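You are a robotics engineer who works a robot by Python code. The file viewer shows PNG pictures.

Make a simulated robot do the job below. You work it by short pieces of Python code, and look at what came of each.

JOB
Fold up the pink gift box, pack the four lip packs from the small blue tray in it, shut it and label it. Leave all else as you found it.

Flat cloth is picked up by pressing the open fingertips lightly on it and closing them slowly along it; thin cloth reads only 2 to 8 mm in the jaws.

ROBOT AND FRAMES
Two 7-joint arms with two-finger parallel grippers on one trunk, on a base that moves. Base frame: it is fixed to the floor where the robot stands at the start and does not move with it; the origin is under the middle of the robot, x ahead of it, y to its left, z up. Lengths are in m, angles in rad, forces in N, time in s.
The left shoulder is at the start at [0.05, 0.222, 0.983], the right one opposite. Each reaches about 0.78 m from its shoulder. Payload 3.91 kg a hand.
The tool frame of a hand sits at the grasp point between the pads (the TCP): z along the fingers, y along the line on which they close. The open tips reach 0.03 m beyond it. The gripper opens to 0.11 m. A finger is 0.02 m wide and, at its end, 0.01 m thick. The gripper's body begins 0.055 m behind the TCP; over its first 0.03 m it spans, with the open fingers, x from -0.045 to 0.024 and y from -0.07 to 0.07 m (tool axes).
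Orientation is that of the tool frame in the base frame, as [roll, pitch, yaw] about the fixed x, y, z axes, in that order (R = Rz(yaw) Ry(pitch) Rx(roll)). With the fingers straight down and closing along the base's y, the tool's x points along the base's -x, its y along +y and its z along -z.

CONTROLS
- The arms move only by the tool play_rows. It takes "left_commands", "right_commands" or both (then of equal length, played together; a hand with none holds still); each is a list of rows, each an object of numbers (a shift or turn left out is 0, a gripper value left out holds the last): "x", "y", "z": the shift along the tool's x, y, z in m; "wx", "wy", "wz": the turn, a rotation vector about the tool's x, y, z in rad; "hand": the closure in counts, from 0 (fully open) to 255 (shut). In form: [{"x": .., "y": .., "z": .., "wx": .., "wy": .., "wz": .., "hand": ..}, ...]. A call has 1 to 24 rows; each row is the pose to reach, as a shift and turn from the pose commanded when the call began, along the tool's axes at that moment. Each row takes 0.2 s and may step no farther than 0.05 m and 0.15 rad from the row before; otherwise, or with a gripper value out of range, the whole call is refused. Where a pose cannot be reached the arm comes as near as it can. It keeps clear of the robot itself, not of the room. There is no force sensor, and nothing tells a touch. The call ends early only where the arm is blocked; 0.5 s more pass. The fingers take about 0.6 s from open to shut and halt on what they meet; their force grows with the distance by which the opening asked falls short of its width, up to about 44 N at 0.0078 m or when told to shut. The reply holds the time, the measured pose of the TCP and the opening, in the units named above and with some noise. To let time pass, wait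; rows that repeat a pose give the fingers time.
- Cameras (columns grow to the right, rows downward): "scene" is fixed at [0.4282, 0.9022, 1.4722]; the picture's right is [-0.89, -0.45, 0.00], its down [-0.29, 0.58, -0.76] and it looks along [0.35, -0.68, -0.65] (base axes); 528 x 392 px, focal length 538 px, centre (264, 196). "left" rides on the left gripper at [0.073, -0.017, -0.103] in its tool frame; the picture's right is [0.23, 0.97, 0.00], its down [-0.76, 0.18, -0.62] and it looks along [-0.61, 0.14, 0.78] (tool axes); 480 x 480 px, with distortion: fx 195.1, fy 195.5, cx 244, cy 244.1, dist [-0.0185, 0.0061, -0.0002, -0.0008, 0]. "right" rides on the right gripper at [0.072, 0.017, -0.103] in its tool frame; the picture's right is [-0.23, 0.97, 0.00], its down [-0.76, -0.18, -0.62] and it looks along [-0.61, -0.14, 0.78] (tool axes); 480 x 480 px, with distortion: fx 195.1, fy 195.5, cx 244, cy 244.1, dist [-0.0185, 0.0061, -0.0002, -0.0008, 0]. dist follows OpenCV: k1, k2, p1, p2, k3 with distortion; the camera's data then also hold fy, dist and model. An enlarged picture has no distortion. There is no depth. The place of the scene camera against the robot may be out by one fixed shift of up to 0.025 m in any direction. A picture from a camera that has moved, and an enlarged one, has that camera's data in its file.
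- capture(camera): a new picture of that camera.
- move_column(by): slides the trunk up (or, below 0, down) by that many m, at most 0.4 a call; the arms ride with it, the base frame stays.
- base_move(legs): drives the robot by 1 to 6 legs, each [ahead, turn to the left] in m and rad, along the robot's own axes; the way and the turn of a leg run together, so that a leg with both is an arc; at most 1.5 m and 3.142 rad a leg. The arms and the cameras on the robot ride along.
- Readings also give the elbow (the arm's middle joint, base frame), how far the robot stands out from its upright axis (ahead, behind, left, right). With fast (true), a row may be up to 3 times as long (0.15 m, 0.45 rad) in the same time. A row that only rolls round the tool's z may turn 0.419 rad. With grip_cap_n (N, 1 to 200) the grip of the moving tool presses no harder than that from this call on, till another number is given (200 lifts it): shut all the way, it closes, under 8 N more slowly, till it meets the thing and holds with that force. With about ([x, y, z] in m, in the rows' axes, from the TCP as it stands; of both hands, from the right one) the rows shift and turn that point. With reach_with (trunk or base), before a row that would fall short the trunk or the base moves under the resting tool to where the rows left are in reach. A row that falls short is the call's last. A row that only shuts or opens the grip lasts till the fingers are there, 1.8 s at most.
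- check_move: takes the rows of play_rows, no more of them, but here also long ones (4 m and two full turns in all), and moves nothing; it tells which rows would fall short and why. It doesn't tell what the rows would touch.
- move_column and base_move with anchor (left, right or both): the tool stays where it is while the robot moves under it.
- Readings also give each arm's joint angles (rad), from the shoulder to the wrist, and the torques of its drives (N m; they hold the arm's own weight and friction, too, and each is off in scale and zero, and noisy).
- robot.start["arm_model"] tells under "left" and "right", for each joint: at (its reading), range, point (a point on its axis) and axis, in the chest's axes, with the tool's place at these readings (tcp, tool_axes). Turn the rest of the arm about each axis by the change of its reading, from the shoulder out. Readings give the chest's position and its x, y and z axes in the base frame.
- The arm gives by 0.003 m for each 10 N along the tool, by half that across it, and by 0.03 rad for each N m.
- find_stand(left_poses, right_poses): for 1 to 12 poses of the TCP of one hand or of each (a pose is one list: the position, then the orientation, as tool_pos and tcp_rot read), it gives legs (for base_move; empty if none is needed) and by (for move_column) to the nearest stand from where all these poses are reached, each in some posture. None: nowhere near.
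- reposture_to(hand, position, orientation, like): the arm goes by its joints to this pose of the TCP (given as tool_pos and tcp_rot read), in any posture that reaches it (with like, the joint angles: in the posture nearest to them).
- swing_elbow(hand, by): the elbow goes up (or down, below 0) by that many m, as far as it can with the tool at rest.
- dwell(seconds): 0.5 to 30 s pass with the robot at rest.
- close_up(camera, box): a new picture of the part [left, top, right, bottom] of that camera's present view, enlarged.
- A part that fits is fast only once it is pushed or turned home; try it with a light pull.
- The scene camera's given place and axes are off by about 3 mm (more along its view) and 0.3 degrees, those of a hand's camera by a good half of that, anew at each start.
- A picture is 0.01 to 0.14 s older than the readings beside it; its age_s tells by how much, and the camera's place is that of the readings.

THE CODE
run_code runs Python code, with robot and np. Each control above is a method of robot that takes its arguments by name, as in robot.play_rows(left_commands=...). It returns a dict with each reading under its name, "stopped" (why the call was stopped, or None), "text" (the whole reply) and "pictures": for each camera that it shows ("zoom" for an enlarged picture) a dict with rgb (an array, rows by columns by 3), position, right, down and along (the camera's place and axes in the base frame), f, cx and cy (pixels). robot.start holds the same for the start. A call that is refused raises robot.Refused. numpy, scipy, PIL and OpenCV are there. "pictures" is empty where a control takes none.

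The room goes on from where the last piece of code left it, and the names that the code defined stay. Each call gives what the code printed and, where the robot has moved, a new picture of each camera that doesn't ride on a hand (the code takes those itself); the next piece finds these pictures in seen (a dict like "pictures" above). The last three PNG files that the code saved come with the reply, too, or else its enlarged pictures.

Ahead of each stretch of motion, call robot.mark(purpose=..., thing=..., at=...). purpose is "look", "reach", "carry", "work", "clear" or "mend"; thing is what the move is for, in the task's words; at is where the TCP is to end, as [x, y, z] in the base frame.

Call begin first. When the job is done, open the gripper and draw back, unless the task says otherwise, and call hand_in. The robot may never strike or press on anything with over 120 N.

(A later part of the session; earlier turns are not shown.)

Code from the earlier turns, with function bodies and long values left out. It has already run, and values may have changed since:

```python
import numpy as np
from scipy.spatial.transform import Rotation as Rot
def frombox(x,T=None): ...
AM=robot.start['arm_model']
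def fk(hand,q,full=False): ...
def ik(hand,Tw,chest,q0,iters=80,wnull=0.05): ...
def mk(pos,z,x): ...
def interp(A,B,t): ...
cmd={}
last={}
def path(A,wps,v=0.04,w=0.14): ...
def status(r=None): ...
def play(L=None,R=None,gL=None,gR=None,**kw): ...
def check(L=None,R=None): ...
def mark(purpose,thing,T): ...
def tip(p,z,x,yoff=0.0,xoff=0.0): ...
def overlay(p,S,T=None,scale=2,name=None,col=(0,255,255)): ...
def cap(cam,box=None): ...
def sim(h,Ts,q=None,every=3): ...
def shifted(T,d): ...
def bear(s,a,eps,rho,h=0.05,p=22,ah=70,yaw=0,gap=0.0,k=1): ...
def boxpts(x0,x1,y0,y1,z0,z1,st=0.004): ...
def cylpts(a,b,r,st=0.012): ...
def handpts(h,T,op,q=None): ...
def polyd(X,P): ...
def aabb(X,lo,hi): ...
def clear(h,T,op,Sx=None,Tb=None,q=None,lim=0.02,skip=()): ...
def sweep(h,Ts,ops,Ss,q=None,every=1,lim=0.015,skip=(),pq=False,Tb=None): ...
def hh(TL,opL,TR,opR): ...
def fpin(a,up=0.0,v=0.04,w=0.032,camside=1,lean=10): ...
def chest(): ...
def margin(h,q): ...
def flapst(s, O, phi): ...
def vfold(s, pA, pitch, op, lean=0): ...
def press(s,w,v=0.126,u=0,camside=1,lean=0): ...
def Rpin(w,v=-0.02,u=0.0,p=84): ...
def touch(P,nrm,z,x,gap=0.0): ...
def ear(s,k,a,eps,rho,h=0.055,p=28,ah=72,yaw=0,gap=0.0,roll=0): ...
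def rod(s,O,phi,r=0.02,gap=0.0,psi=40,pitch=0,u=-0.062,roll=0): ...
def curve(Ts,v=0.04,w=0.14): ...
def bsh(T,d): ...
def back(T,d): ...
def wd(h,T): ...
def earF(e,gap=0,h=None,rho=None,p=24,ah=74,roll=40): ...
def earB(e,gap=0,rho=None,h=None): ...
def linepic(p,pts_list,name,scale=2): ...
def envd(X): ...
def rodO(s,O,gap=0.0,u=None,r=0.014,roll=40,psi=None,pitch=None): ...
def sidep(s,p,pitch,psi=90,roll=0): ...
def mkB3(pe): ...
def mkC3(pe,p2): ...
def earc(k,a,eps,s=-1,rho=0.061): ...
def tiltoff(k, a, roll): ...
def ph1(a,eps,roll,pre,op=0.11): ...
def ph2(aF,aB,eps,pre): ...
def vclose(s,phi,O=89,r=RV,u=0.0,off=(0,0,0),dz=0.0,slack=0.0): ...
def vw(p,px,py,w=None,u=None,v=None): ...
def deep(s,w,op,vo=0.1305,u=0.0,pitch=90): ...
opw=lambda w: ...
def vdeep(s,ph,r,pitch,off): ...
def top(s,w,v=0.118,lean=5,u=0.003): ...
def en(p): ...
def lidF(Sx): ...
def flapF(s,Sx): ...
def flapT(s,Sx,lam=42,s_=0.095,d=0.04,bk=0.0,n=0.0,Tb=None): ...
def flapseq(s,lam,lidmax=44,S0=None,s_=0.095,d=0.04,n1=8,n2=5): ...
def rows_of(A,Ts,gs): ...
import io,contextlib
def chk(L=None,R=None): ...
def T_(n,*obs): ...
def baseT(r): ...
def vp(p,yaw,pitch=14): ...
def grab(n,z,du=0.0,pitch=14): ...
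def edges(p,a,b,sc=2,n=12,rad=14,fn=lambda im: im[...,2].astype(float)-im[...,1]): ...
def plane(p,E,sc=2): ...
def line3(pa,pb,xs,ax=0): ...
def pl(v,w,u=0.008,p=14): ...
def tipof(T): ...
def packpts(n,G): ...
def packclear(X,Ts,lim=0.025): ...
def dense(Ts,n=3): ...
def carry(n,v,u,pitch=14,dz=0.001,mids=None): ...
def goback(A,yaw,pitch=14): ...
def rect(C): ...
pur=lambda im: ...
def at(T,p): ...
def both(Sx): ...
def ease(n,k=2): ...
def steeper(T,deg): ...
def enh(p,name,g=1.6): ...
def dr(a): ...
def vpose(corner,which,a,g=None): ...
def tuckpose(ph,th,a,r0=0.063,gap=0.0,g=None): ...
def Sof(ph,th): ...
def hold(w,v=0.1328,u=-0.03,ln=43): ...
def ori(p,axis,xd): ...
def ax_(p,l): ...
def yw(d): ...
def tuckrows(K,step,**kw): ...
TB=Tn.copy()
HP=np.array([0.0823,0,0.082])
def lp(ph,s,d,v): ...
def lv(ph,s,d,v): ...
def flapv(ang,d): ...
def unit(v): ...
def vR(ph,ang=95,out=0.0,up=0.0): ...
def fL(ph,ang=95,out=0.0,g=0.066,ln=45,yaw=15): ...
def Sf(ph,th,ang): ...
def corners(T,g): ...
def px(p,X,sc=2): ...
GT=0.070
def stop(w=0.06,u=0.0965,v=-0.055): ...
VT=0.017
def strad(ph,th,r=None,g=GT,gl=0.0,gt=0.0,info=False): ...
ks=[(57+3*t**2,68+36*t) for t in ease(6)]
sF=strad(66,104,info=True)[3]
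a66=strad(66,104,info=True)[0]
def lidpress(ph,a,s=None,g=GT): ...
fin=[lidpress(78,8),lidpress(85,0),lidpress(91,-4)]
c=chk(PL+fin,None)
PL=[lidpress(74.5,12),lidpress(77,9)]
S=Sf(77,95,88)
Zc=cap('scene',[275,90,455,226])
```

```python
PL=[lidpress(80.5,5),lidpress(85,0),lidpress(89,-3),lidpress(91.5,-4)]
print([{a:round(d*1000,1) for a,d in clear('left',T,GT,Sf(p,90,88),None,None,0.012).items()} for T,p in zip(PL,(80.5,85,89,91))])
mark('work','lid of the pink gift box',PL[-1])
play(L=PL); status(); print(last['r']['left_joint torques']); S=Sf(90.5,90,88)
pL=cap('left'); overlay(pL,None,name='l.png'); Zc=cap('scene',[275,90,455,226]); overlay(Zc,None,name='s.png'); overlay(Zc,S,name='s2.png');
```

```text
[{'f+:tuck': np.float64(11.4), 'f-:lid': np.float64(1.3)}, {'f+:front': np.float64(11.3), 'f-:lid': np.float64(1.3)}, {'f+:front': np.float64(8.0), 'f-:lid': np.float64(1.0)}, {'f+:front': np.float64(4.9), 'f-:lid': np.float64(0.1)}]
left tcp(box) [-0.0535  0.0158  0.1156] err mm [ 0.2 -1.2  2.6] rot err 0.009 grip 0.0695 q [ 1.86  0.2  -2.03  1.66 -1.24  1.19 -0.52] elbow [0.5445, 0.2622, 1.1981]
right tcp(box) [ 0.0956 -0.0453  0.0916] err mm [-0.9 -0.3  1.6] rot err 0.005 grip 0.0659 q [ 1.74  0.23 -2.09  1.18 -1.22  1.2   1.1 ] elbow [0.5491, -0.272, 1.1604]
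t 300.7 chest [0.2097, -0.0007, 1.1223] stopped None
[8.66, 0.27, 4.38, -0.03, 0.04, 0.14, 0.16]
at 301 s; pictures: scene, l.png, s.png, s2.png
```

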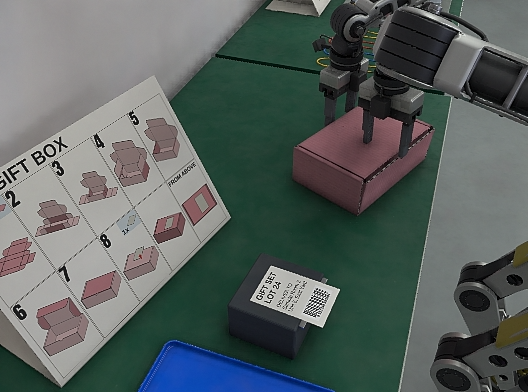

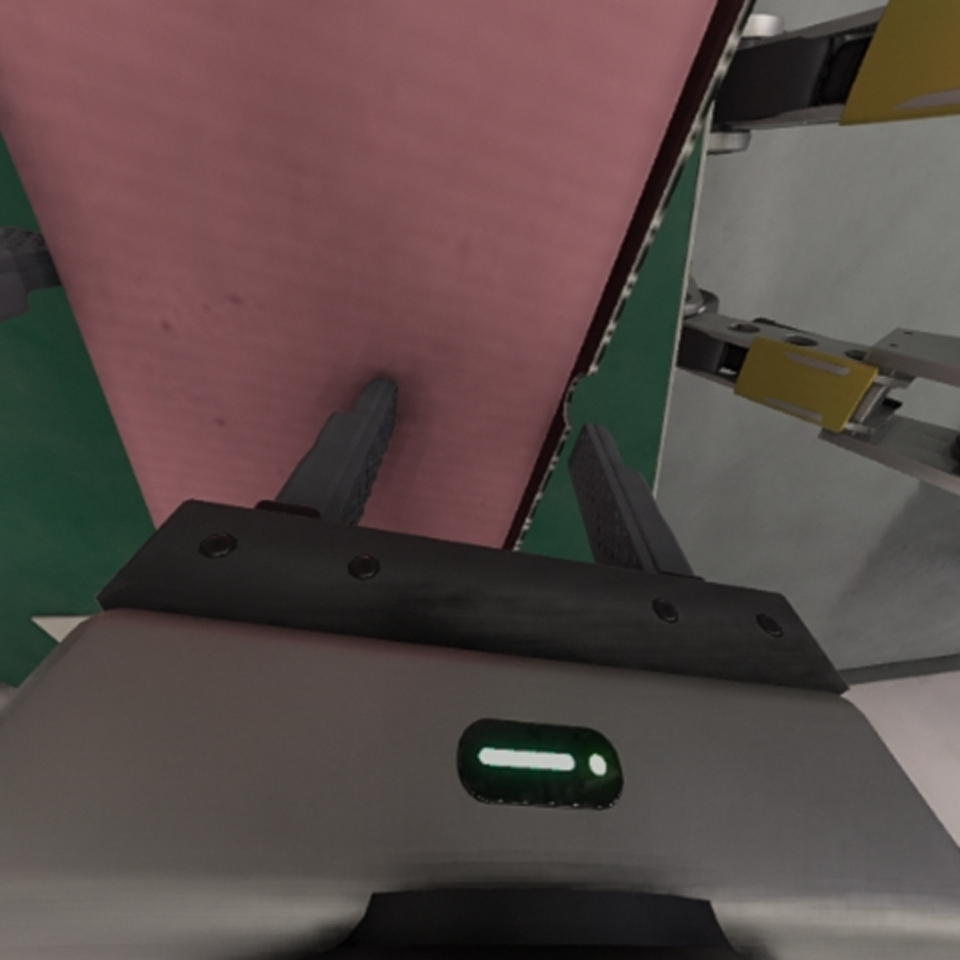

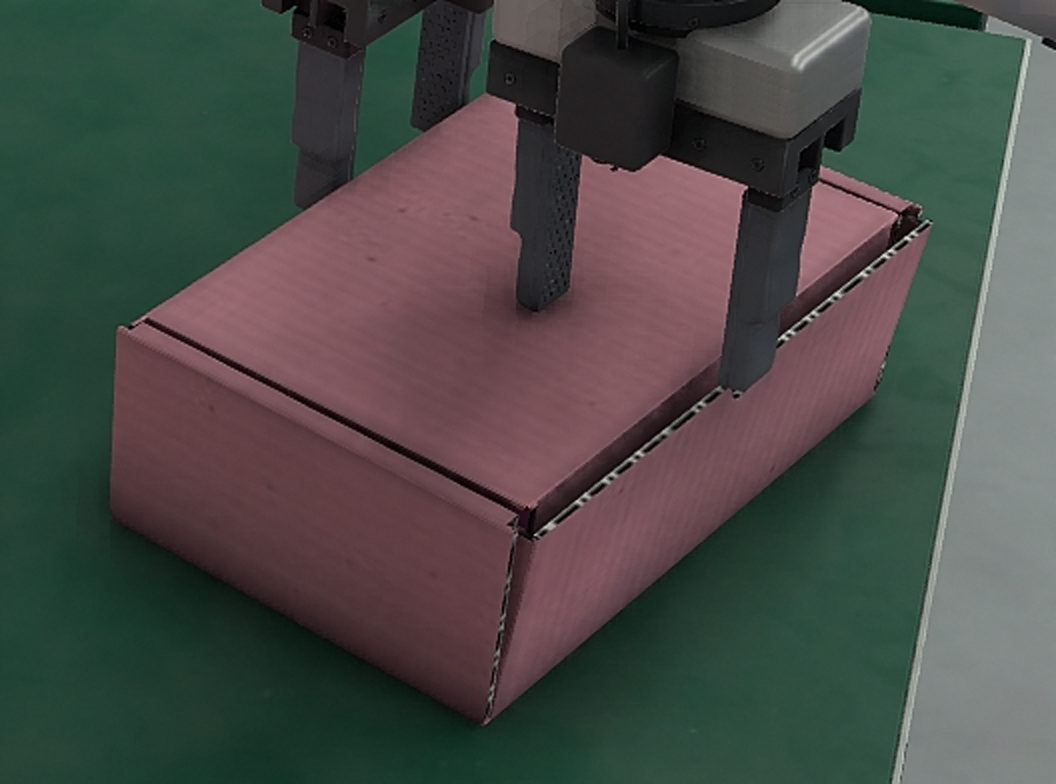

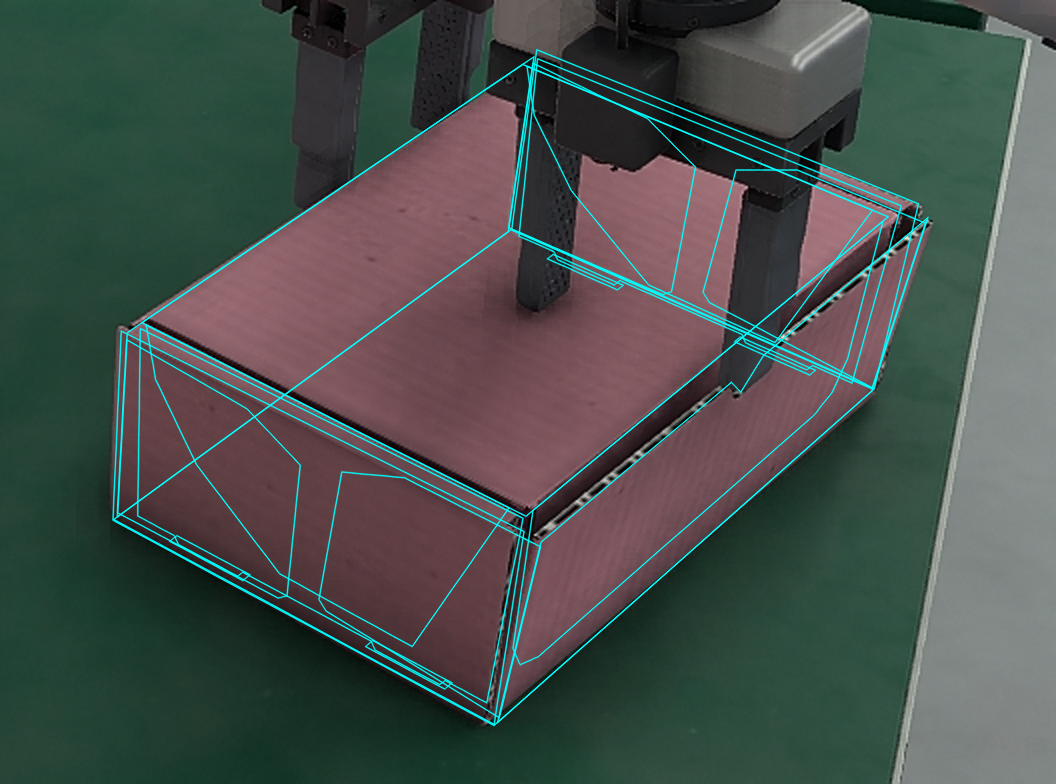

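```python
LC=np.array([0.5675,0.4145,0.854]); LY=1.7
def labT(p,yaw,pitch=0.0):
    y=np.radians(yaw); pt=np.radians(pitch); e=np.array([np.cos(y),np.sin(y),0]); z=np.cos(pt)*e+[0,0,-np.sin(pt)]
    return mk(np.array(p,float)-0.03*z,z,[np.sin(y),-np.cos(y),0])
eL=np.array([np.cos(np.radians(LY)),np.sin(np.radians(LY)),0])
AL=labT(LC-0.018*eL,LY); GLb=labT(LC+0.018*eL,LY)
byaw=np.degrees(np.arctan2(TB[1,0],TB[0,0]))
def putT(h=0.0,pitch=12,ov=0.018,du=0.0):
    far=np.array([0.057+du,-0.0197,0.0838+h]); p=far+(0.114-ov)*np.array([-np.cos(np.radians(pitch)),0,np.sin(np.radians(pitch))]); return labT(frombox(p),byaw,pitch)
c0L=cmd['left']; t0=tipof(c0L); print(np.round(t0,3))
W=[c0L,shifted(c0L,[0,0,0.025]),labT([0.60,0.13,0.925],-10,72),labT([0.555,0.30,0.905],-3,34),labT([0.540,0.395,0.872],LY,7),AL]
PL=curve(W,[0.02,0.04,0.045,0.04,0.02],0.14)
qa=sweep('left',PL,0.05,S,lim=0.02); print(chk(PL,None)); sim('left',PL,every=4)
Wc=[GLb,shifted(GLb,[-0.004,0,0.03]),labT([0.585,0.25,0.925],-6,6),putT(0.035),putT(0)]
Pc=curve(Wc,0.04,0.14); sim('left',[AL]+Pc,qa,every=3); print(chk(PL[1::2]+[AL,GLb]+Pc[1::2]+[Pc[-1],back(Pc[-1],0.06)],None)); print(AM['left']['range'])
```

```text
[0.615 0.014 0.866]
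  ik 6 [0.04  0.107] [ 1.87  1.26 -2.01  2.5  -2.27  1.25 -0.2 ]
  ik 7 [0.083 0.208] [ 1.74  1.55 -2.03  2.5  -2.55  1.16 -0.29]
  ik 8 [0.103 0.238] [ 1.6   1.82 -2.07  2.5  -2.84  0.95 -0.34]
  ik 9 [0.083 0.186] [ 2.05  2.25 -2.53  2.5  -2.85  0.78 -0.77]
  ik 10 [0.039 0.082] [ 2.07  2.5  -2.56  2.5  -2.83  0.52 -1.02]
  ik 11 [0.013 0.047] [ 2.06  2.56 -2.56  2.46 -2.85  0.25 -1.09]
  ik 12 [0.036 0.143] [ 2.1   2.56 -2.56  2.32 -2.7   0.01 -1.33]
  ik 13 [0.053 0.143] [ 2.09  2.56 -2.56  2.2  -2.39 -0.21 -1.64]
  ik 14 [0.079 0.191] [ 2.14  2.56 -2.56  2.1  -2.44 -0.35 -1.59]
left 15 rows; q min [ 1.6   0.23 -2.56  1.66 -2.85 -0.35 -1.64] max [ 2.14  2.56 -1.95  2.5  -1.24  1.26 -0.17] end [ 2.14  2.56 -2.56  2.1  -2.44 -0.35 -1.59]
    {'body:table': (np.float64(11.0), 14), 'f-:lid': (np.float64(19.5), 0)}
left hand would fall short: row 7, 8, 9, 10, 11, 12, 13, 14, 15 (row 7: joint 4 at its end (1 is at the shoulder); short by 0.029 m and 0.105 rad; ano
left 0 [ 1.86  0.23 -1.98  1.66 -1.24  1.26 -0.53] [0. 0.] elbow [0.54 0.27 1.2 ]
left 4 [ 1.99  0.83 -1.99  2.32 -1.79  1.22 -0.2 ] [0. 0.] elbow [0.46 0.43 1.2 ]
left 6 [ 1.87  1.26 -2.01  2.5  -2.27  1.25 -0.2 ] [0.04  0.107] elbow [0.37 0.5  1.15]
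left 7 [ 1.74  1.55 -2.03  2.5  -2.55  1.16 -0.29] [0.083 0.208] elbow [0.29 0.52 1.12]
left 8 [ 1.6   1.82 -2.07  2.5  -2.84  0.95 -0.34] [0.103 0.238] elbow [0.2  0.51 1.11]
left 9 [ 2.05  2.25 -2.53  2.5  -2.85  0.78 -0.77] [0.083 0.186] elbow [0.11 0.46 1.03]
left 10 [ 2.07  2.5  -2.56  2.5  -2.83  0.52 -1.02] [0.039 0.082] elbow [0.07 0.41 1.  ]
left 11 [ 2.06  2.56 -2.56  2.46 -2.85  0.25 -1.09] [0.013 0.047] elbow [0.05 0.4  0.99]
left 12 [ 2.1   2.56 -2.56  2.32 -2.7   0.01 -1.33] [0.036 0.143] elbow [0.06 0.4  0.99]
left 13 [ 2.09  2.56 -2.56  2.2  -2.39 -0.21 -1.64] [0.053 0.143] elbow [0.06 0.4  0.99]
left 14 [ 2.14  2.56 -2.56  2.1  -2.44 -0.35 -1.59] [0.079 0.191] elbow [0.07 0.4  0.98]
left 0 [ 2.14  2.56 -2.56  2.1  -2.45 -0.35 -1.59] [0.078 0.19 ] elbow [0.07 0.4  0.98]
left 1 [ 2.23  2.56 -2.56  2.15 -2.33 -0.18 -1.66] [0.054 0.129] elbow [0.08 0.4  0.96]
left 2 [ 2.23  2.56 -2.56  2.23 -2.23 -0.1  -1.76] [0.043 0.107] elbow [0.08 0.4  0.96]
left 3 [ 2.3   2.56 -2.56  2.36 -2.39  0.08 -1.7 ] [0.057 0.199] elbow [0.09 0.4  0.95]
left 4 [ 2.34  2.56 -2.56  2.5  -2.85  0.21 -1.32] [0.09  0.299] elbow [0.1  0.4  0.94]
left 5 [ 2.42  2.56 -2.56  2.5  -2.85  0.38 -1.34] [0.124 0.317] elbow [0.11 0.4  0.93]
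left 6 [ 2.49  2.56 -2.56  2.5  -2.85  0.51 -1.33] [0.166 0.335] elbow [0.13 0.4  0.92]
left 7 [ 2.57  2.56 -2.56  2.5  -2.85  0.65 -1.28] [0.217 0.348] elbow [0.14 0.4  0.91]
left 8 [ 2.64  2.56 -2.56  2.5  -2.85  0.77 -1.19] [0.272 0.37 ] elbow [0.16 0.4  0.9 ]
left 9 [ 2.69  2.56 -2.56  2.5  -2.85  0.86 -1.08] [0.324 0.428] elbow [0.17 0.4  0.9 ]
left 10 [ 2.72  2.56 -2.56  2.5  -2.85  0.93 -0.95] [0.371 0.516] elbow [0.18 0.4  0.9 ]
left 11 [ 2.74  2.56 -2.56  2.5  -2.85  0.98 -0.85] [0.41 0.61] elbow [0.18 0.4  0.89]
left 12 [ 2.75  2.56 -2.56  2.5  -2.85  1.01 -0.77] [0.435 0.683] elbow [0.18 0.4  0.89]
left 13 [ 2.75  2.56 -2.56  2.5  -2.85  1.01 -0.76] [0.445 0.716] elbow [0.18 0.4  0.89]
left 14 [ 2.75  2.56 -2.56  2.5  -2.85  0.94 -0.89] [0.451 0.612] elbow [0.19 0.4  0.89]
left hand would fall short: row 4, 5, 6, 7, 8, 9, 10, 11, 12, 13, 14, 15, 16, 17, 18 (row 4: joint 4 at its end (1 is at the shoulder); short by 0.066
[[-1.15192, 2.96706], [-0.40143, 2.56563], [-2.56563, 2.56563], [0.03491, 2.51327], [-2.86234, 2.86234], [-2.00713, 2.00713], [-3.00197, 3.00197]]
at 301 s; pictures: scene
```

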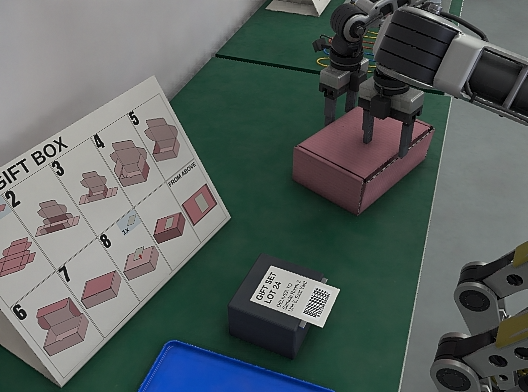

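```python
from scipy.optimize import least_squares
def ikall(h,T,ch,n=60,seed=0):
    rg=np.array(AM[h]['range']); rng=np.random.default_rng(seed); out=[]
    for _ in range(n):
        q0=rng.uniform(rg[:,0]*0.8,rg[:,1]*0.8); q0[3]=rng.uniform(1,2.3)
        q,err,P=ik(h,T,ch,q0,60,wnull=0.0)
        if err[0]<1e-3 and err[1]<5e-3: out.append(np.r_[q,P[3],np.min(np.minimum(q-rg[:,0],rg[:,1]-q))])
    return np.array(out)
np.set_printoptions(linewidth=160,suppress=True)
for name,T in (('grasp',GLb),('pre',AL),('put',putT(0))):
    o=ikall('left',T,chest(),50); o=o[np.argsort(o[:,9])]; o=o[o[:,10]>0.03]; print(name,round(wd('left',T),3),len(o)); print(np.round(o[::max(1,len(o)//10)],2))
```

```text
grasp 0.344 24
[[-0.21 -0.24  0.98  2.03  1.52 -0.97  0.17  0.21  0.17  0.83  0.16]
 [-0.51  0.03  0.68  2.03  1.81 -0.56  0.11  0.13  0.24  0.86  0.43]
 [-0.6   0.15  0.6   2.03  1.99 -0.42  0.01  0.11  0.28  0.87  0.49]
 [-0.68  0.28  0.51  2.03  2.32 -0.29 -0.24  0.1   0.31  0.89  0.47]
 [-0.73  0.36  0.47  2.03  2.69 -0.23 -0.56  0.09  0.34  0.91  0.17]
 [ 0.75 -0.35  1.95  2.03  0.95 -1.88 -0.13  0.45  0.14  0.91  0.06]
 [-0.78  0.46  0.41  2.03  0.14  0.21  2.04  0.09  0.36  0.92  0.37]
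 [ 0.86 -0.29  2.06  2.03  0.85 -1.98 -0.22  0.47  0.15  0.93  0.03]
 [-0.85  0.62  0.34  2.03  0.86  0.3   1.41  0.09  0.4   0.95  0.3 ]
 [-0.56  1.56 -0.64  2.03  1.77  1.25  1.07  0.27  0.52  1.1   0.49]
 [ 0.24  1.57 -1.44  2.03 -1.37 -1.25 -2.07  0.27  0.52  1.1   0.49]
 [ 1.    1.57 -2.2   2.03  1.77  1.26  1.07  0.27  0.52  1.1   0.37]]
pre 0.334 21
[[-0.24 -0.3   1.09  2.07  1.58 -1.07  0.14  0.2   0.15  0.84  0.1 ]
 [-0.63  0.    0.72  2.07  1.97 -0.58  0.    0.1   0.24  0.87  0.4 ]
 [ 0.69 -0.33  2.    2.07  1.04 -1.96 -0.09  0.44  0.14  0.9   0.05]
 [-0.79  0.23  0.56  2.07  2.49 -0.35 -0.39  0.07  0.3   0.91  0.36]
 [-0.84  0.3   0.52  2.07 -0.38  0.31  2.51  0.06  0.32  0.92  0.31]
 [-0.9   0.41  0.46  2.07  0.11  0.29  2.08  0.06  0.35  0.94  0.25]
 [-1.    0.6   0.38  2.07  0.78  0.38  1.49  0.07  0.4   0.98  0.16]
 [-1.06  0.73  0.33  2.07  1.05  0.49  1.29  0.08  0.42  1.    0.1 ]
 [ 0.95  1.61 -2.25  2.07  1.7   1.34  1.08  0.26  0.52  1.11  0.31]
 [ 0.18  1.6  -1.5   2.07 -1.43 -1.36 -2.06  0.26  0.52  1.11  0.44]
 [-0.59  1.62 -0.75  2.07  1.73  1.4   1.09  0.27  0.52  1.11  0.44]]
put 0.312 16
[[-0.1   0.09 -0.87  2.16 -0.83 -0.89  2.29  0.24  0.23  0.82  0.35]
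 [-0.04  0.15 -0.93  2.16  2.31  0.95 -0.77  0.26  0.25  0.83  0.35]
 [-0.22 -0.02 -0.77  2.16 -0.8  -0.76  2.14  0.21  0.2   0.83  0.35]
 [-0.3  -0.11 -0.71  2.16 -0.77 -0.68  2.01  0.19  0.18  0.84  0.29]
 [ 0.2   0.28 -1.13  2.16 -0.8  -1.15  2.59  0.33  0.29  0.84  0.35]
 [-0.33 -0.14 -0.69  2.16 -0.75 -0.65  1.96  0.18  0.17  0.84  0.26]
 [-0.39 -0.21 -0.65  2.16  2.45  0.58 -1.31  0.17  0.15  0.85  0.19]
 [-0.45 -0.3  -0.6   2.16 -0.61 -0.52  1.66  0.15  0.12  0.86  0.1 ]
 [ 0.44  0.36 -1.35  2.16 -0.73 -1.32  2.78  0.39  0.31  0.87  0.23]
 [ 0.45  0.37 -1.36  2.16 -0.73 -1.33  2.79  0.39  0.31  0.87  0.22]
 [ 0.49  0.37 -1.4   2.16  2.42  1.36 -0.32  0.4   0.31  0.87  0.35]
 [ 0.61  0.39 -1.5   2.16 -0.67 -1.43  2.91  0.42  0.31  0.89  0.09]
 [ 0.67  0.39 -1.56  2.16  2.49  1.47 -0.19  0.44  0.32  0.9   0.35]
 [ 0.81  0.38 -1.68  2.16  2.55  1.54 -0.08  0.46  0.31  0.93  0.31]
 [ 1.21  0.27 -2.04  2.16  2.78  1.73  0.28  0.53  0.28  1.01  0.08]
 [ 1.64 -0.06 -2.4   2.16  0.04 -1.82 -2.3   0.56  0.19  1.13  0.16]]
at 301 s; pictures: none, as the robot has not moved
```

```python
def labT(p,yaw,pitch=0.0,side=1):
    y=np.radians(yaw); pt=np.radians(pitch); e=np.array([np.cos(y),np.sin(y),0]); z=np.cos(pt)*e+[0,0,-np.sin(pt)]
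    return mk(np.array(p,float)-0.03*z,z,[-side*np.sin(y),side*np.cos(y),0])
AL=labT(LC-0.018*eL,LY); GLb=labT(LC+0.018*eL,LY); VIA=labT([0.54,0.405,0.925],LY,8)
DZ=0.09; ch2=shifted(chest(),[0,0,DZ]); rg=np.array(AM['left']['range'])
Pc=curve([GLb,shifted(GLb,[-0.003,0,0.025]),labT([0.605,0.25,0.915],-6,6),putT(0.03),putT(0)],0.04,0.14)
seq=path(VIA,[AL,GLb])+Pc+[back(Pc[-1],0.03),back(Pc[-1],0.06)]
o=ikall('left',VIA,ch2,120,1); o=o[(o[:,5]<0)&(o[:,10]>0.1)]; o=o[np.argsort(o[:,7])]
q0=np.array(last['r']['left_joint angles'])
for row in o[::max(1,len(o)//12)]:
    q=row[:7].copy(); mm=9; em=0; el=[]
    for T in seq:
        q,err,P=ik('left',T,ch2,q,25); mm=min(mm,np.min(np.minimum(q-rg[:,0],rg[:,1]-q))); em=max(em,err[0]); el.append(P[3])
    el=np.array(el); print(np.round(row[:10],2),'-> end',np.round(q,2),np.round(el[-1],2),'margin',round(mm,2),'err',round(em,3),'dq',round(np.abs(row[:7]-q0).max(),2))
```

```text
[-1.03  0.55  0.41  2.13 -2.33 -0.21  1.45  0.06  0.39  1.07] -> end [-0.78 -0.39 -0.42  2.06 -2.64  0.11  0.47] [0.08 0.1  1.01] margin 0.01 err 0.035 dq 2.89
[ 0.75  1.64 -2.07  2.13 -1.37 -1.23  1.03  0.25  0.52  1.21] -> end [ 0.54  0.44 -1.75  2.06 -0.91 -1.48  0.01] [0.4  0.33 0.97] margin 0.31 err 0.0 dq 2.42
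[ 0.58  1.64 -1.9   2.13 -1.36 -1.24  1.03  0.26  0.52  1.21] -> end [ 0.53  0.44 -1.74  2.06 -0.92 -1.47  0.01] [0.4  0.33 0.97] margin 0.31 err 0.0 dq 2.43
[ 0.47  1.63 -1.8   2.13 -1.36 -1.25  1.03  0.26  0.52  1.21] -> end [ 0.51  0.44 -1.73  2.06 -0.92 -1.46 -0.  ] [0.39 0.33 0.97] margin 0.31 err 0.0 dq 2.44
[ 0.42  1.63 -1.75  2.13 -1.36 -1.25  1.03  0.26  0.52  1.21] -> end [ 0.49  0.44 -1.71  2.06 -0.93 -1.45 -0.01] [0.39 0.33 0.97] margin 0.31 err 0.0 dq 2.44
[ 0.41  1.63 -1.74  2.13 -1.36 -1.25  1.03  0.26  0.52  1.21] -> end [ 0.48  0.44 -1.7   2.06 -0.94 -1.44 -0.02] [0.39 0.33 0.97] margin 0.31 err 0.0 dq 2.44
[ 0.39  1.63 -1.72  2.13 -1.36 -1.25  1.03  0.26  0.52  1.21] -> end [ 0.48  0.44 -1.69  2.06 -0.94 -1.43 -0.02] [0.39 0.33 0.96] margin 0.31 err 0.0 dq 2.44
[ 0.33  1.63 -1.66  2.13 -1.36 -1.25  1.03  0.26  0.52  1.21] -> end [ 0.44  0.45 -1.65  2.06 -0.96 -1.4  -0.04] [0.38 0.33 0.96] margin 0.31 err 0.0 dq 2.44
[ 0.3   1.63 -1.63  2.13 -1.36 -1.26  1.03  0.26  0.52  1.21] -> end [ 0.42  0.45 -1.63  2.06 -0.96 -1.39 -0.06] [0.37 0.33 0.96] margin 0.31 err 0.0 dq 2.45
[ 0.26  1.63 -1.6   2.13 -1.36 -1.26  1.03  0.26  0.52  1.21] -> end [ 0.39  0.45 -1.61  2.06 -0.98 -1.37 -0.07] [0.37 0.33 0.96] margin 0.31 err 0.0 dq 2.45
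[ 0.07  1.63 -1.41  2.13 -1.35 -1.27  1.04  0.26  0.52  1.21] -> end [ 0.26  0.45 -1.48  2.06 -1.03 -1.27 -0.14] [0.33 0.33 0.95] margin 0.31 err 0.0 dq 2.46
[ 0.06  1.63 -1.41  2.13 -1.35 -1.27  1.04  0.26  0.52  1.21] -> end [ 0.26  0.45 -1.47  2.06 -1.03 -1.26 -0.14] [0.33 0.33 0.95] margin 0.31 err 0.0 dq 2.46
[-0.03  1.63 -1.32  2.13 -1.35 -1.28  1.04  0.27  0.52  1.21] -> end [ 0.2   0.44 -1.42  2.06 -1.05 -1.22 -0.17] [0.32 0.33 0.94] margin 0.31 err 0.0 dq 2.47
[-0.36  1.64 -1.    2.13 -1.34 -1.3   1.04  0.27  0.52  1.21] -> end [ 0.01  0.39 -1.22  2.06 -1.12 -1.05 -0.26] [0.27 0.32 0.93] margin 0.31 err 0.0 dq 2.49
[-0.44  1.65 -0.92  2.13 -1.33 -1.31  1.05  0.28  0.52  1.21] -> end [-0.03  0.38 -1.18  2.06 -1.13 -1.02 -0.28] [0.26 0.31 0.93] margin 0.31 err 0.0 dq 2.5
[-0.58  1.66 -0.79  2.13 -1.33 -1.32  1.05  0.28  0.52  1.21] -> end [-0.09  0.36 -1.13  2.06 -1.15 -0.96 -0.31] [0.24 0.31 0.93] margin 0.31 err 0.0 dq 2.51
[-0.6   1.66 -0.77  2.13 -1.32 -1.33  1.05  0.28  0.52  1.21] -> end [-0.09  0.36 -1.12  2.06 -1.15 -0.96 -0.32] [0.24 0.31 0.93] margin 0.31 err 0.0 dq 2.52
[-0.64  1.66 -0.74  2.13 -1.32 -1.33  1.05  0.28  0.52  1.21] -> end [-0.1   0.35 -1.11  2.06 -1.15 -0.95 -0.32] [0.24 0.31 0.93] margin 0.31 err 0.0 dq 2.52
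[-0.78  1.68 -0.62  2.13 -1.31 -1.35  1.06  0.29  0.52  1.22] -> end [-0.13  0.34 -1.09  2.06 -1.16 -0.92 -0.34] [0.23 0.3  0.93] margin 0.31 err 0.0 dq 2.64
[-0.82  1.69 -0.58  2.13 -1.31 -1.36  1.06  0.29  0.52  1.22] -> end [-0.13  0.34 -1.08  2.06 -1.16 -0.92 -0.34] [0.23 0.3  0.93] margin 0.31 err 0.0 dq 2.68
[-0.85  1.69 -0.55  2.13 -1.3  -1.37  1.06  0.29  0.52  1.22] -> end [-0.14  0.33 -1.08  2.06 -1.16 -0.91 -0.34] [0.23 0.3  0.93] margin 0.31 err 0.0 dq 2.71
at 301 s; pictures: none, as the robot has not moved
```

```python
def ikel(h,T,ch,el,q0):
    rg=np.array(AM[h]['range']); Tt=np.linalg.inv(ch)@T; e=(np.linalg.inv(ch)@np.r_[el,1])[:3]
    def res(q):
        F,P,A=fk(h,q,True); return np.r_[100*(F[:3,3]-Tt[:3,3]),30*Rot.from_matrix(Tt[:3,:3].T@F[:3,:3]).as_rotvec(),P[3]-e]
    s=least_squares(res,np.clip(q0,rg[:,0]+.02,rg[:,1]-.02),bounds=(rg[:,0]+.01,rg[:,1]-.01)); F,P,A=fk(h,s.x,True)
    return s.x,np.linalg.norm(F[:3,3]-Tt[:3,3]),(ch@np.r_[P[3],1])[:3]
cands=[]
for el,qi in (((0.08,0.42,1.06),[-0.8,0.7,0.2,2.1,-2,-0.4,1.3]),((0.12,0.47,1.1),[-0.8,0.9,0,2.1,-1.8,-0.6,1.2]),((0.18,0.51,1.14),[-0.6,1.2,-0.4,2.1,-1.6,-0.9,1.1]),((0.32,0.52,1.2),[2,1.4,-2.4,2.1,-1.3,-1.5,1]),((0.36,0.5,1.16),[1,1.2,-2.2,2.1,-1.3,-1.5,1])):
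    q,e,E=ikel('left',VIA,ch2,el,np.array(qi,float)); qv=q.copy(); mm=9; em=0; els=[]
    for T in seq:
        q,err,P=ik('left',T,ch2,q,25); mm=min(mm,np.min(np.minimum(q-rg[:,0],rg[:,1]-q))); em=max(em,err[0]); els.append(P[3])
    print(np.round(qv,2),round(e,4),np.round(E,2),'-> end',np.round(q,2),np.round(els[-1],2),'margin',round(mm,2),'err',round(em,3)); cands.append(qv)
for qv in cands[:3]+[np.array([0.75,1.64,-2.07,2.13,-1.37,-1.23,1.03])]:
    Ts=[ch2@fk('left',q0+(qv-q0)*t) for t in np.linspace(0,1,9)]; print(np.round([tipof(T) for T in Ts],2).tolist())
```

```text
[-1.08  0.64  0.38  2.13 -2.05 -0.29  1.21] 0.0 [0.06 0.41 1.09] -> end [-0.78 -0.39 -0.42  2.06 -2.64  0.11  0.47] [0.08 0.1  1.01] margin 0.01 err 0.035
[-1.14  0.78  0.34  2.13 -1.83 -0.43  1.06] 0.0 [0.08 0.44 1.11] -> end [-0.36  0.19 -0.86  2.06 -1.21 -0.67 -0.48] [0.17 0.26 0.93] margin 0.16 err 0.0
[ 1.28  1.69 -2.56  2.13 -1.4  -1.16  1.01] 0.0 [0.23 0.52 1.2 ] -> end [ 0.55  0.43 -1.77  2.06 -0.91 -1.49  0.02] [0.4  0.33 0.97] margin 0.17 err 0.0
[-1.09  1.77 -0.36  2.13 -1.26 -1.46  1.09] 0.0 [0.32 0.51 1.22] -> end [-0.16  0.32 -1.05  2.06 -1.17 -0.89 -0.36] [0.22 0.3  0.93] margin 0.24 err 0.0
[-1.14  1.8  -0.34  2.13 -1.25 -1.49  1.1 ] 0.0 [0.33 0.51 1.22] -> end [-0.16  0.32 -1.05  2.06 -1.17 -0.89 -0.35] [0.22 0.3  0.93] margin 0.26 err 0.0
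[[0.61, 0.01, 0.96], [0.55, -0.1, 0.94], [0.53, -0.16, 0.98], [0.56, -0.16, 1.01], [0.63, -0.1, 1.01], [0.67, 0.02, 0.96], [0.65, 0.16, 0.91], [0.6, 0.3, 0.89], [0.54, 0.4, 0.92]]
[[0.61, 0.01, 0.96], [0.55, -0.09, 0.94], [0.53, -0.15, 0.98], [0.57, -0.15, 1.0], [0.63, -0.08, 0.99], [0.66, 0.04, 0.94], [0.64, 0.18, 0.9], [0.59, 0.31, 0.89], [0.54, 0.4, 0.92]]
[[0.61, 0.01, 0.96], [0.63, 0.03, 0.93], [0.64, 0.05, 0.9], [0.65, 0.08, 0.88], [0.66, 0.12, 0.87], [0.65, 0.18, 0.87], [0.63, 0.25, 0.88], [0.6, 0.33, 0.9], [0.54, 0.41, 0.93]]
[[0.61, 0.01, 0.96], [0.62, 0.0, 0.92], [0.62, 0.0, 0.9], [0.63, 0.03, 0.88], [0.64, 0.07, 0.87], [0.64, 0.14, 0.86], [0.62, 0.22, 0.87], [0.59, 0.32, 0.89], [0.54, 0.41, 0.92]]
at 301 s; pictures: none, as the robot has not moved
```

```python
def full(L): 
    with contextlib.redirect_stdout(io.StringIO()): r=check(L,None)
    return r['text']
def build(dz,side,mid):
    A=labT(LC-0.018*eL,LY,0,side); G=labT(LC+0.018*eL,LY,0,side)
    def pT(h):
        far=np.array([0.057,-0.0197,0.0838+h]); p=far+0.096*np.array([-np.cos(np.radians(12)),0,np.sin(np.radians(12))]); return labT(frombox(p),byaw,12,side)
    W=mid+[labT([0.54,0.41,0.89],LY,18,side),A,G,shifted(G,[-0.003,0,0.025]),labT([0.60,0.33,0.90],-3,3,side),labT([0.615,0.22,0.91],-7,7,side),labT([0.62,0.10,0.915],-11,10,side),pT(0.03),pT(0),back(pT(0),0.05)]
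    return [shifted(T,[0,0,-dz]) for T in W]
res={}
for dz in (0,0.09):
  for side in (1,-1):
    for ly in (-25,0,25,45):
      xd=lambda f: [np.cos(np.radians(f)),np.sin(np.radians(f)),0]
      def P_(p,pitch,lean,f):
          z=-unit([-np.tan(np.radians(pitch)),np.tan(np.radians(lean)),1]); return mk(np.array(p)-0.03*z,z,xd(f))
      f1,f2,f3=((-60,0,70) if side==1 else (-100,-95,-90))
      mid=[P_([0.61,0.12,0.93],0,ly*0.3,f1),P_([0.60,0.28,0.92],5,ly*0.7,f2),P_([0.57,0.39,0.91],25,ly,f3),P_([0.55,0.41,0.90],50,ly*0.6,side*90)]
      t=full(build(dz,side,mid)); print(dz,side,ly,t[:170])
```

```text
0 1 -25 left hand would fall short: row 4, 5, 6, 7, 8, 9, 10, 11, 12, 13, 14 (row 4: joint 4 at its end (1 is at the shoulder); short by 0.029 m and 0.646 rad; another posture of
0 1 0 left hand would fall short: row 6, 7, 8, 9, 10, 11, 12, 13, 14 (row 6: joint 2, 5 at its end (1 is at the shoulder); short by 0.035 m and 0.349 rad; another posture of th
0 1 25 every row is in reach
0 1 45 every row is in reach
0 -1 -25 left hand would fall short: row 4, 5, 6, 7, 8, 9, 10, 11, 12, 13, 14 (row 4: joint 4 at its end (1 is at the shoulder); short by 0.03 m and 0.332 rad; another posture of 
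0 -1 0 left hand would fall short: row 6, 7, 8, 9, 10, 11, 12, 13, 14 (row 6: joint 2, 5 at its end (1 is at the shoulder); short by 0.037 m and 0.244 rad; another posture of th
0 -1 25 every row is in reach
0 -1 45 every row is in reach
0.09 1 -25 left hand would fall short: row 4, 5, 6, 7, 8, 9, 10, 11, 12, 13, 14 (row 4: joint 3, 5 at its end (1 is at the shoulder); short by 0.019 m and 0.401 rad; another posture
0.09 1 0 left hand would fall short: row 5, 6, 7, 8, 9, 10, 11, 12, 13, 14 (row 5: joint 2, 3 at its end (1 is at the shoulder); short by 0.019 m and 0.436 rad; another posture of
0.09 1 25 every row is in reach
0.09 1 45 every row is in reach
0.09 -1 -25 left hand would fall short: row 4, 5, 6, 7, 8, 9, 10, 11, 12, 13, 14 (row 4: joint 3, 5 at its end (1 is at the shoulder); short by 0.021 m and 0.244 rad; the last pose i
0.09 -1 0 left hand would fall short: row 5, 6, 7, 8, 9, 10, 11, 12, 13, 14 (row 5: joint 3, 5 at its end (1 is at the shoulder); short by 0.02 m and 0.297 rad; the last pose is in
0.09 -1 25 every row is in reach
0.09 -1 45 every row is in reach
at 301 s; pictures: scene
```

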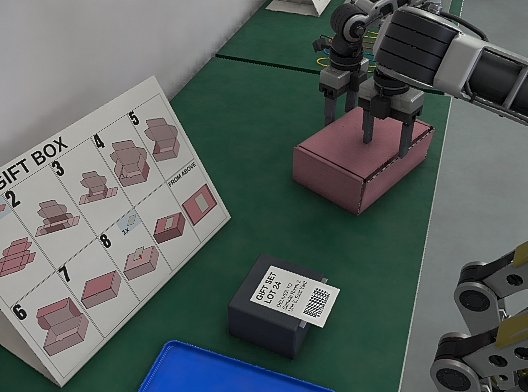

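```python
side=-1
AL=labT(LC-0.018*eL,LY,0,side); GLb=labT(LC+0.018*eL,LY,0,side)
def putT(h=0.0,pitch=12,ov=0.018,du=0.0,dv=0.0):
    far=np.array([0.057+du,-0.0197+dv,0.0838+h]); p=far+(0.114-ov)*np.array([-np.cos(np.radians(pitch)),0,np.sin(np.radians(pitch))]); return labT(frombox(p),byaw,pitch,side)
c0L=cmd['left']
for ly in (25,35):
    W=[c0L,shifted(c0L,[0,0.003,0.022]),P_([0.605,0.12,0.92],2,ly*0.3,-100),P_([0.59,0.28,0.915],12,ly*0.75,-95),P_([0.562,0.375,0.905],35,ly,-90),P_([0.548,0.405,0.888],66,ly*1.2,-89),labT([0.545,0.413,0.868],LY,7,side),AL]
    PL=curve(W,[0.02,0.04,0.046,0.04,0.04,0.03,0.016],0.145)
    print(ly,len(PL)); qa=sweep('left',PL,0.04,S,lim=0.02); print(chk(PL,None)); sim('left',PL,every=3)
    Pc=curve([GLb,shifted(GLb,[-0.003,0,0.025]),labT([0.60,0.33,0.90],-3,3,side),labT([0.615,0.22,0.91],-7,7,side),labT([0.62,0.10,0.915],-11,10,side),putT(0.03),putT(0)],0.04,0.14)
    sim('left',[GLb]+Pc,qa,every=4); print(chk(PL[1::2]+[AL,GLb]+Pc[1::2]+[back(Pc[-1],0.05)],None))
```

```text
25 18
  ik 15 [0.011 0.05 ] [ 2.09  2.56 -2.51  2.24 -1.07  0.14 -2.83]
  ik 16 [0.056 0.223] [ 2.24  2.56 -2.56  2.21 -1.03  0.2  -2.99]
  ik 17 [0.086 0.319] [ 2.38  2.56 -2.56  2.14 -1.02  0.37 -2.99]
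left 18 rows; q min [ 1.73  0.23 -2.56  1.66 -1.47  0.14 -2.99] max [ 2.38  2.56 -1.85  2.26 -1.02  1.26 -0.49] end [ 2.38  2.56 -2.56  2.14 -1.02  0.37 -2.99]
    {'body:table': (np.float64(11.0), 17)}
left hand would fall short: row 17, 18 (row 17: joint 2, 7 at its end (1 is at the shoulder); short by 0.013 m and 0.14 rad; another posture of the ar
left 0 [ 1.86  0.23 -1.98  1.66 -1.24  1.26 -0.53] [0. 0.] elbow [0.54 0.27 1.2 ]
left 3 [ 1.91  0.75 -1.91  2.03 -1.38  1.23 -0.53] [0. 0.] elbow [0.48 0.41 1.19]
left 6 [ 1.85  1.36 -1.87  2.16 -1.45  1.19 -0.93] [0. 0.] elbow [0.34 0.51 1.14]
left 9 [ 1.77  1.96 -1.88  2.2  -1.43  0.9  -1.53] [0. 0.] elbow [0.17 0.5  1.1 ]
left 12 [ 1.74  2.24 -2.11  2.26 -1.36  0.38 -2.03] [0. 0.] elbow [0.09 0.47 1.08]
left 15 [ 2.09  2.56 -2.51  2.24 -1.07  0.14 -2.83] [0.011 0.05 ] elbow [0.06 0.4  0.99]
left 16 [ 2.24  2.56 -2.56  2.21 -1.03  0.2  -2.99] [0.056 0.223] elbow [0.08 0.4  0.96]
left 17 [ 2.38  2.56 -2.56  2.14 -1.02  0.37 -2.99] [0.086 0.319] elbow [0.11 0.4  0.94]
left 0 [ 2.49  2.56 -2.56  2.09 -1.09  0.29 -2.99] [0.092 0.243] elbow [0.13 0.4  0.92]
left 1 [ 2.41  2.56 -2.56  2.16 -1.06  0.21 -2.99] [0.063 0.204] elbow [0.11 0.4  0.93]
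left 2 [ 2.33  2.56 -2.56  2.26 -1.25  0.02 -2.85] [0.074 0.21 ] elbow [0.1  0.4  0.94]
left 3 [ 1.66  1.67 -2.56  2.35 -1.23 -1.05 -2.42] [0.053 0.141] elbow [0.25 0.52 1.1 ]
left 4 [ 1.37  1.48 -2.4   2.39 -1.08 -1.18 -2.51] [0. 0.] elbow [0.3  0.52 1.1 ]
left 8 [ 1.14  0.92 -2.04  2.47 -0.67 -1.51 -2.9 ] [0. 0.] elbow [0.43 0.45 1.03]
left 12 [ 1.3   0.26 -2.02  2.23 -0.27 -1.78 -2.87] [0. 0.] elbow [0.54 0.28 1.03]
left 13 [ 1.28  0.23 -2.11  2.16 -0.3  -1.76 -2.78] [0. 0.] elbow [0.54 0.27 1.03]
left hand would fall short: row 9, 10, 11, 12, 13, 14, 15, 16, 17, 18 (row 9: joint 2, 7 at its end (1 is at the shoulder); short by 0.028 m and 0.244
35 19
  ik 16 [0.015 0.064] [ 2.1   2.56 -2.51  2.22 -0.91  0.17 -2.99]
  ik 17 [0.056 0.225] [ 2.24  2.56 -2.56  2.21 -1.03  0.21 -2.99]
  ik 18 [0.086 0.319] [ 2.38  2.56 -2.56  2.14 -1.02  0.37 -2.99]
left 19 rows; q min [ 1.74  0.23 -2.56  1.66 -1.41  0.17 -2.99] max [ 2.38  2.56 -1.84  2.22 -0.91  1.26 -0.5 ] end [ 2.38  2.56 -2.56  2.14 -1.02  0.37 -2.99]
    {'body:table': (np.float64(11.0), 18), 'f-:lid': (np.float64(19.9), 0)}
left hand would fall short: row 17, 18, 19 (row 17: joint 2, 7 at its end (1 is at the shoulder); short by 0.003 m and 0.035 rad; another posture of t
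left 0 [ 1.86  0.23 -1.98  1.66 -1.24  1.26 -0.53] [0. 0.] elbow [0.54 0.27 1.2 ]
left 3 [ 1.89  0.77 -1.9   2.03 -1.37  1.2  -0.56] [0. 0.] elbow [0.48 0.41 1.19]
left 6 [ 1.81  1.39 -1.85  2.13 -1.36  1.13 -1.04] [0. 0.] elbow [0.33 0.51 1.13]
left 9 [ 1.74  1.91 -1.88  2.08 -1.17  0.92 -1.74] [0. 0.] elbow [0.18 0.51 1.1 ]
left 12 [ 1.81  2.21 -2.1   2.14 -1.05  0.56 -2.29] [0. 0.] elbow [0.11 0.47 1.07]
left 15 [ 2.08  2.56 -2.41  2.2  -1.13  0.33 -2.67] [0.    0.001] elbow [0.06 0.4  0.99]
left 16 [ 2.1   2.56 -2.51  2.22 -0.91  0.17 -2.99] [0.015 0.064] elbow [0.06 0.4  0.99]
left 17 [ 2.24  2.56 -2.56  2.21 -1.03  0.21 -2.99] [0.056 0.225] elbow [0.08 0.4  0.96]
left 18 [ 2.38  2.56 -2.56  2.14 -1.02  0.37 -2.99] [0.086 0.319] elbow [0.11 0.4  0.94]
left 0 [ 2.49  2.56 -2.56  2.09 -1.09  0.29 -2.99] [0.092 0.243] elbow [0.13 0.4  0.92]
left 1 [ 2.41  2.56 -2.56  2.16 -1.06  0.21 -2.99] [0.063 0.204] elbow [0.11 0.4  0.93]
left 2 [ 2.33  2.56 -2.56  2.26 -1.25  0.02 -2.85] [0.074 0.21 ] elbow [0.1  0.4  0.94]
left 3 [ 1.66  1.67 -2.56  2.35 -1.23 -1.05 -2.42] [0.053 0.141] elbow [0.25 0.52 1.1 ]
left 4 [ 1.37  1.48 -2.4   2.39 -1.08 -1.18 -2.51] [0. 0.] elbow [0.3  0.52 1.1 ]
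left 8 [ 1.14  0.92 -2.04  2.47 -0.67 -1.51 -2.9 ] [0. 0.] elbow [0.43 0.45 1.03]
left 12 [ 1.3   0.26 -2.02  2.23 -0.27 -1.78 -2.87] [0. 0.] elbow [0.54 0.28 1.03]
left 13 [ 1.28  0.23 -2.11  2.16 -0.3  -1.76 -2.78] [0. 0.] elbow [0.54 0.27 1.03]
left hand would fall short: row 9, 10, 11, 12, 13, 14, 15, 16, 17, 18 (row 9: joint 2, 7 at its end (1 is at the shoulder); short by 0.012 m and 0.175
at 301 s; pictures: scene
```

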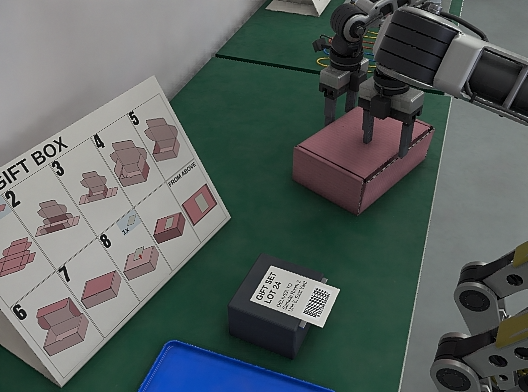

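```python
import time
rgL=np.array(AM['left']['range'])
def track(Ts,q,ch,sub=2):
    ci=np.linalg.inv(ch); qs=[]; q=np.array(q,float); em=0
    for T in Ts:
        Tt=ci@T
        for it in range(4):
            F,P,A=fk('left',q,True); e=np.r_[Tt[:3,3]-F[:3,3],0.3*Rot.from_matrix(Tt[:3,:3]@F[:3,:3].T).as_rotvec()]
            J=np.vstack([np.cross(A,F[:3,3]-P).T,0.3*A.T]); dq=J.T@np.linalg.solve(J@J.T+1e-4*np.eye(6),e)
            q=q+dq*(0.5 if it==0 else 1)
        em=max(em,np.linalg.norm(e)); qs.append(np.r_[q,(ch@np.r_[P[3],1])[:3]])
    return np.array(qs),em
def swing(q,dz,ch):
    q=np.array(q,float); T=ch@fk('left',q); z0=fk('left',q,True)[1][3][2]
    for _ in range(200):
        F,P,A=fk('left',q,True)
        if P[3][2]<=z0+dz: break
        J=np.vstack([np.cross(A,F[:3,3]-P).T,A.T]); n=np.linalg.svd(J)[2][-1]
        s=np.sign(fk('left',q+1e-3*n,True)[1][3][2]-P[3][2]); q=track([T],q-s*0.03*n,ch)[0][0,:7]
    return q
def carryW(sd):
    G=labT(LC+0.018*eL,LY,0,sd)
    def pT(h):
        far=np.array([0.057,-0.0197,0.0838+h]); p=far+0.096*np.array([-np.cos(np.radians(12)),0,np.sin(np.radians(12))]); return labT(frombox(p),byaw,12,sd)
    return [G,shifted(G,[-0.003,0,0.025]),labT([0.61,0.33,0.895],-3,3,sd),labT([0.635,0.22,0.90],-7,7,sd),labT([0.63,0.10,0.91],-11,10,sd),pT(0.03),pT(0),back(pT(0),0.045)]
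q0=np.array(last['r']['left_joint angles']); t0=time.time(); rng=np.random.default_rng(0); best={}
CW={sd:curve(carryW(sd),0.04,0.14) for sd in (1,-1)}
def mkpath(sd,x):
    A=labT(LC-0.018*eL,LY,0,sd); base=[c0L,shifted(c0L,[0,0.003,0.022])]
    for k,(p,t) in enumerate((([0.60,0.16,0.925],0.25),([0.565,0.33,0.91],0.6))):
        T=interp(c0L,A,t); T[:3,:3]=Rot.from_rotvec(x[3*k:3*k+3]).as_matrix()@T[:3,:3]; base.append(shifted(T,np.array(p)+x[6+k]*np.array([1,0,0])-tipof(T)))
    T=interp(c0L,A,0.92); base+=[shifted(T,np.array([0.545,0.411,0.872])-tipof(T)),A]
    return curve(base,[0.02,0.042,0.046,0.04,0.018],0.145)
def cost(sd,dz,qs0,x):
    P=mkpath(sd,x); Q,em=track(P+[carryW(sd)[0]]+CW[sd],qs0,shifted(chest(),[0,0,dz])); q=Q[:,:7]
    m=np.minimum(q-rgL[:,0],rgL[:,1]-q); m[:,3]+=0.15; sp=np.abs(np.diff(np.vstack([qs0,q]),axis=0)).max()
    return 0.03*len(P)+4*max(0,0.3-m.min())+2*max(0,sp-0.3)+50*max(0,em-0.002)+4*max(0,0.27-Q[:,8].min()),len(P),m.min(),sp,Q
for sw in (0,-0.15):
  qs0=swing(q0,sw,chest()) if sw else q0
  for dz in (0,0.09):
    for sd in (1,-1):
        xb=np.zeros(8); cb=cost(sd,dz,qs0,xb)
        for i in range(160):
            x=xb+rng.normal(size=8)*np.r_[[0.35]*6,0.015,0.015]*(1 if i<70 else 0.35); x[6:]=np.clip(x[6:],-0.03,0.03); c=cost(sd,dz,qs0,x)
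            if c[0]<cb[0]: xb,cb=x,c
        best[sw,dz,sd]=(xb,cb); print(sw,dz,sd,np.round(cb[:4],2),np.round(xb,2),'label',np.round(cb[4][cb[1]],2),'end',np.round(cb[4][-1],2),round(time.time()-t0))
```

```text
0 0 1 [ 2.08 34.    0.04  0.21] [-1.    1.93  1.65  0.69 -0.47 -2.03 -0.03  0.02] label [ 1.28  1.56 -2.48  2.03  1.78  1.26 -2.07  0.27  0.52  1.1 ] end [ 1.13  0.27 -2.05  2.29  2.69  1.87 -2.94  0.52  0.28  0.99] 32
0 0 -1 [ 6.51 17.   -1.07  0.34] [ 0.03 -0.39  0.53 -0.16 -0.55  0.32  0.01  0.02] label [ 1.6   0.63 -3.48  2.03 -3.82  2.1   1.56  0.5   0.4   1.11] end [ 1.68 -0.18 -2.44  2.29 -2.99  1.99  0.97  0.55  0.15  1.14] 47
0 0.09 1 [ 5.86 31.   -0.8   0.24] [-0.71  0.38 -0.16  0.17  1.44  0.19 -0.03  0.  ] label [ 1.24  0.55 -3.29  1.69 -3.63  2.08 -1.48  0.49  0.38  1.11] end [ 1.42 -0.24 -2.63  2.02 -3.12  1.96 -2.11  0.54  0.14  1.15] 77
0 0.09 -1 [ 2.01 29.    0.05  0.33] [-0.09  0.32  0.41 -1.21 -0.27 -0.16  0.03 -0.02] label [ 0.95  1.19 -2.42  1.69 -1.23 -1.55 -1.93  0.35  0.49  1.13] end [ 0.93  0.3  -2.11  2.02 -0.65 -1.71 -2.85  0.49  0.29  1.03] 99
-0.15 0 1 [ 6.41 23.   -1.01  0.26] [-0.28  0.08 -0.09  0.28  0.17  0.05 -0.01 -0.  ] label [ 1.59  0.61 -3.48  2.03 -3.8   2.11 -1.56  0.5   0.4   1.11] end [ 1.69 -0.2  -2.45  2.29 -2.97  1.98 -2.15  0.55  0.15  1.14] 116
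-0.15 0 -1 [ 3.02 27.   -0.25  0.28] [ 0.23  1.06 -0.42 -0.6  -0.31 -0.15  0.   -0.01] label [ 0.77  1.57 -1.97  2.03 -1.37 -1.26 -2.07  0.27  0.52  1.1 ] end [ 0.84  0.38 -1.81  2.29 -0.64 -1.71 -3.21  0.47  0.31  0.93] 137
-0.15 0.09 1 [ 0.96 32.    0.37  0.27] [-1.37  0.56  2.58  1.1   0.37 -0.85  0.02  0.01] label [ 0.07  1.29 -1.31  1.69 -1.48 -1.26  1.14  0.27  0.5   1.11] end [ 0.26  0.43 -1.43  2.02 -1.01 -1.22 -0.14  0.34  0.33  0.94] 156
-0.15 0.09 -1 [ 5.79 24.   -0.84  0.17] [ 0.63 -0.68  0.75  0.17 -1.03  0.27 -0.03 -0.02] label [ 1.24  0.57 -3.28  1.69 -3.66  2.08  1.65  0.49  0.38  1.11] end [ 1.41 -0.22 -2.62  2.02 -3.14  1.96  1.01  0.54  0.15  1.15] 173
at 301 s; pictures: none, as the robot has not moved
```

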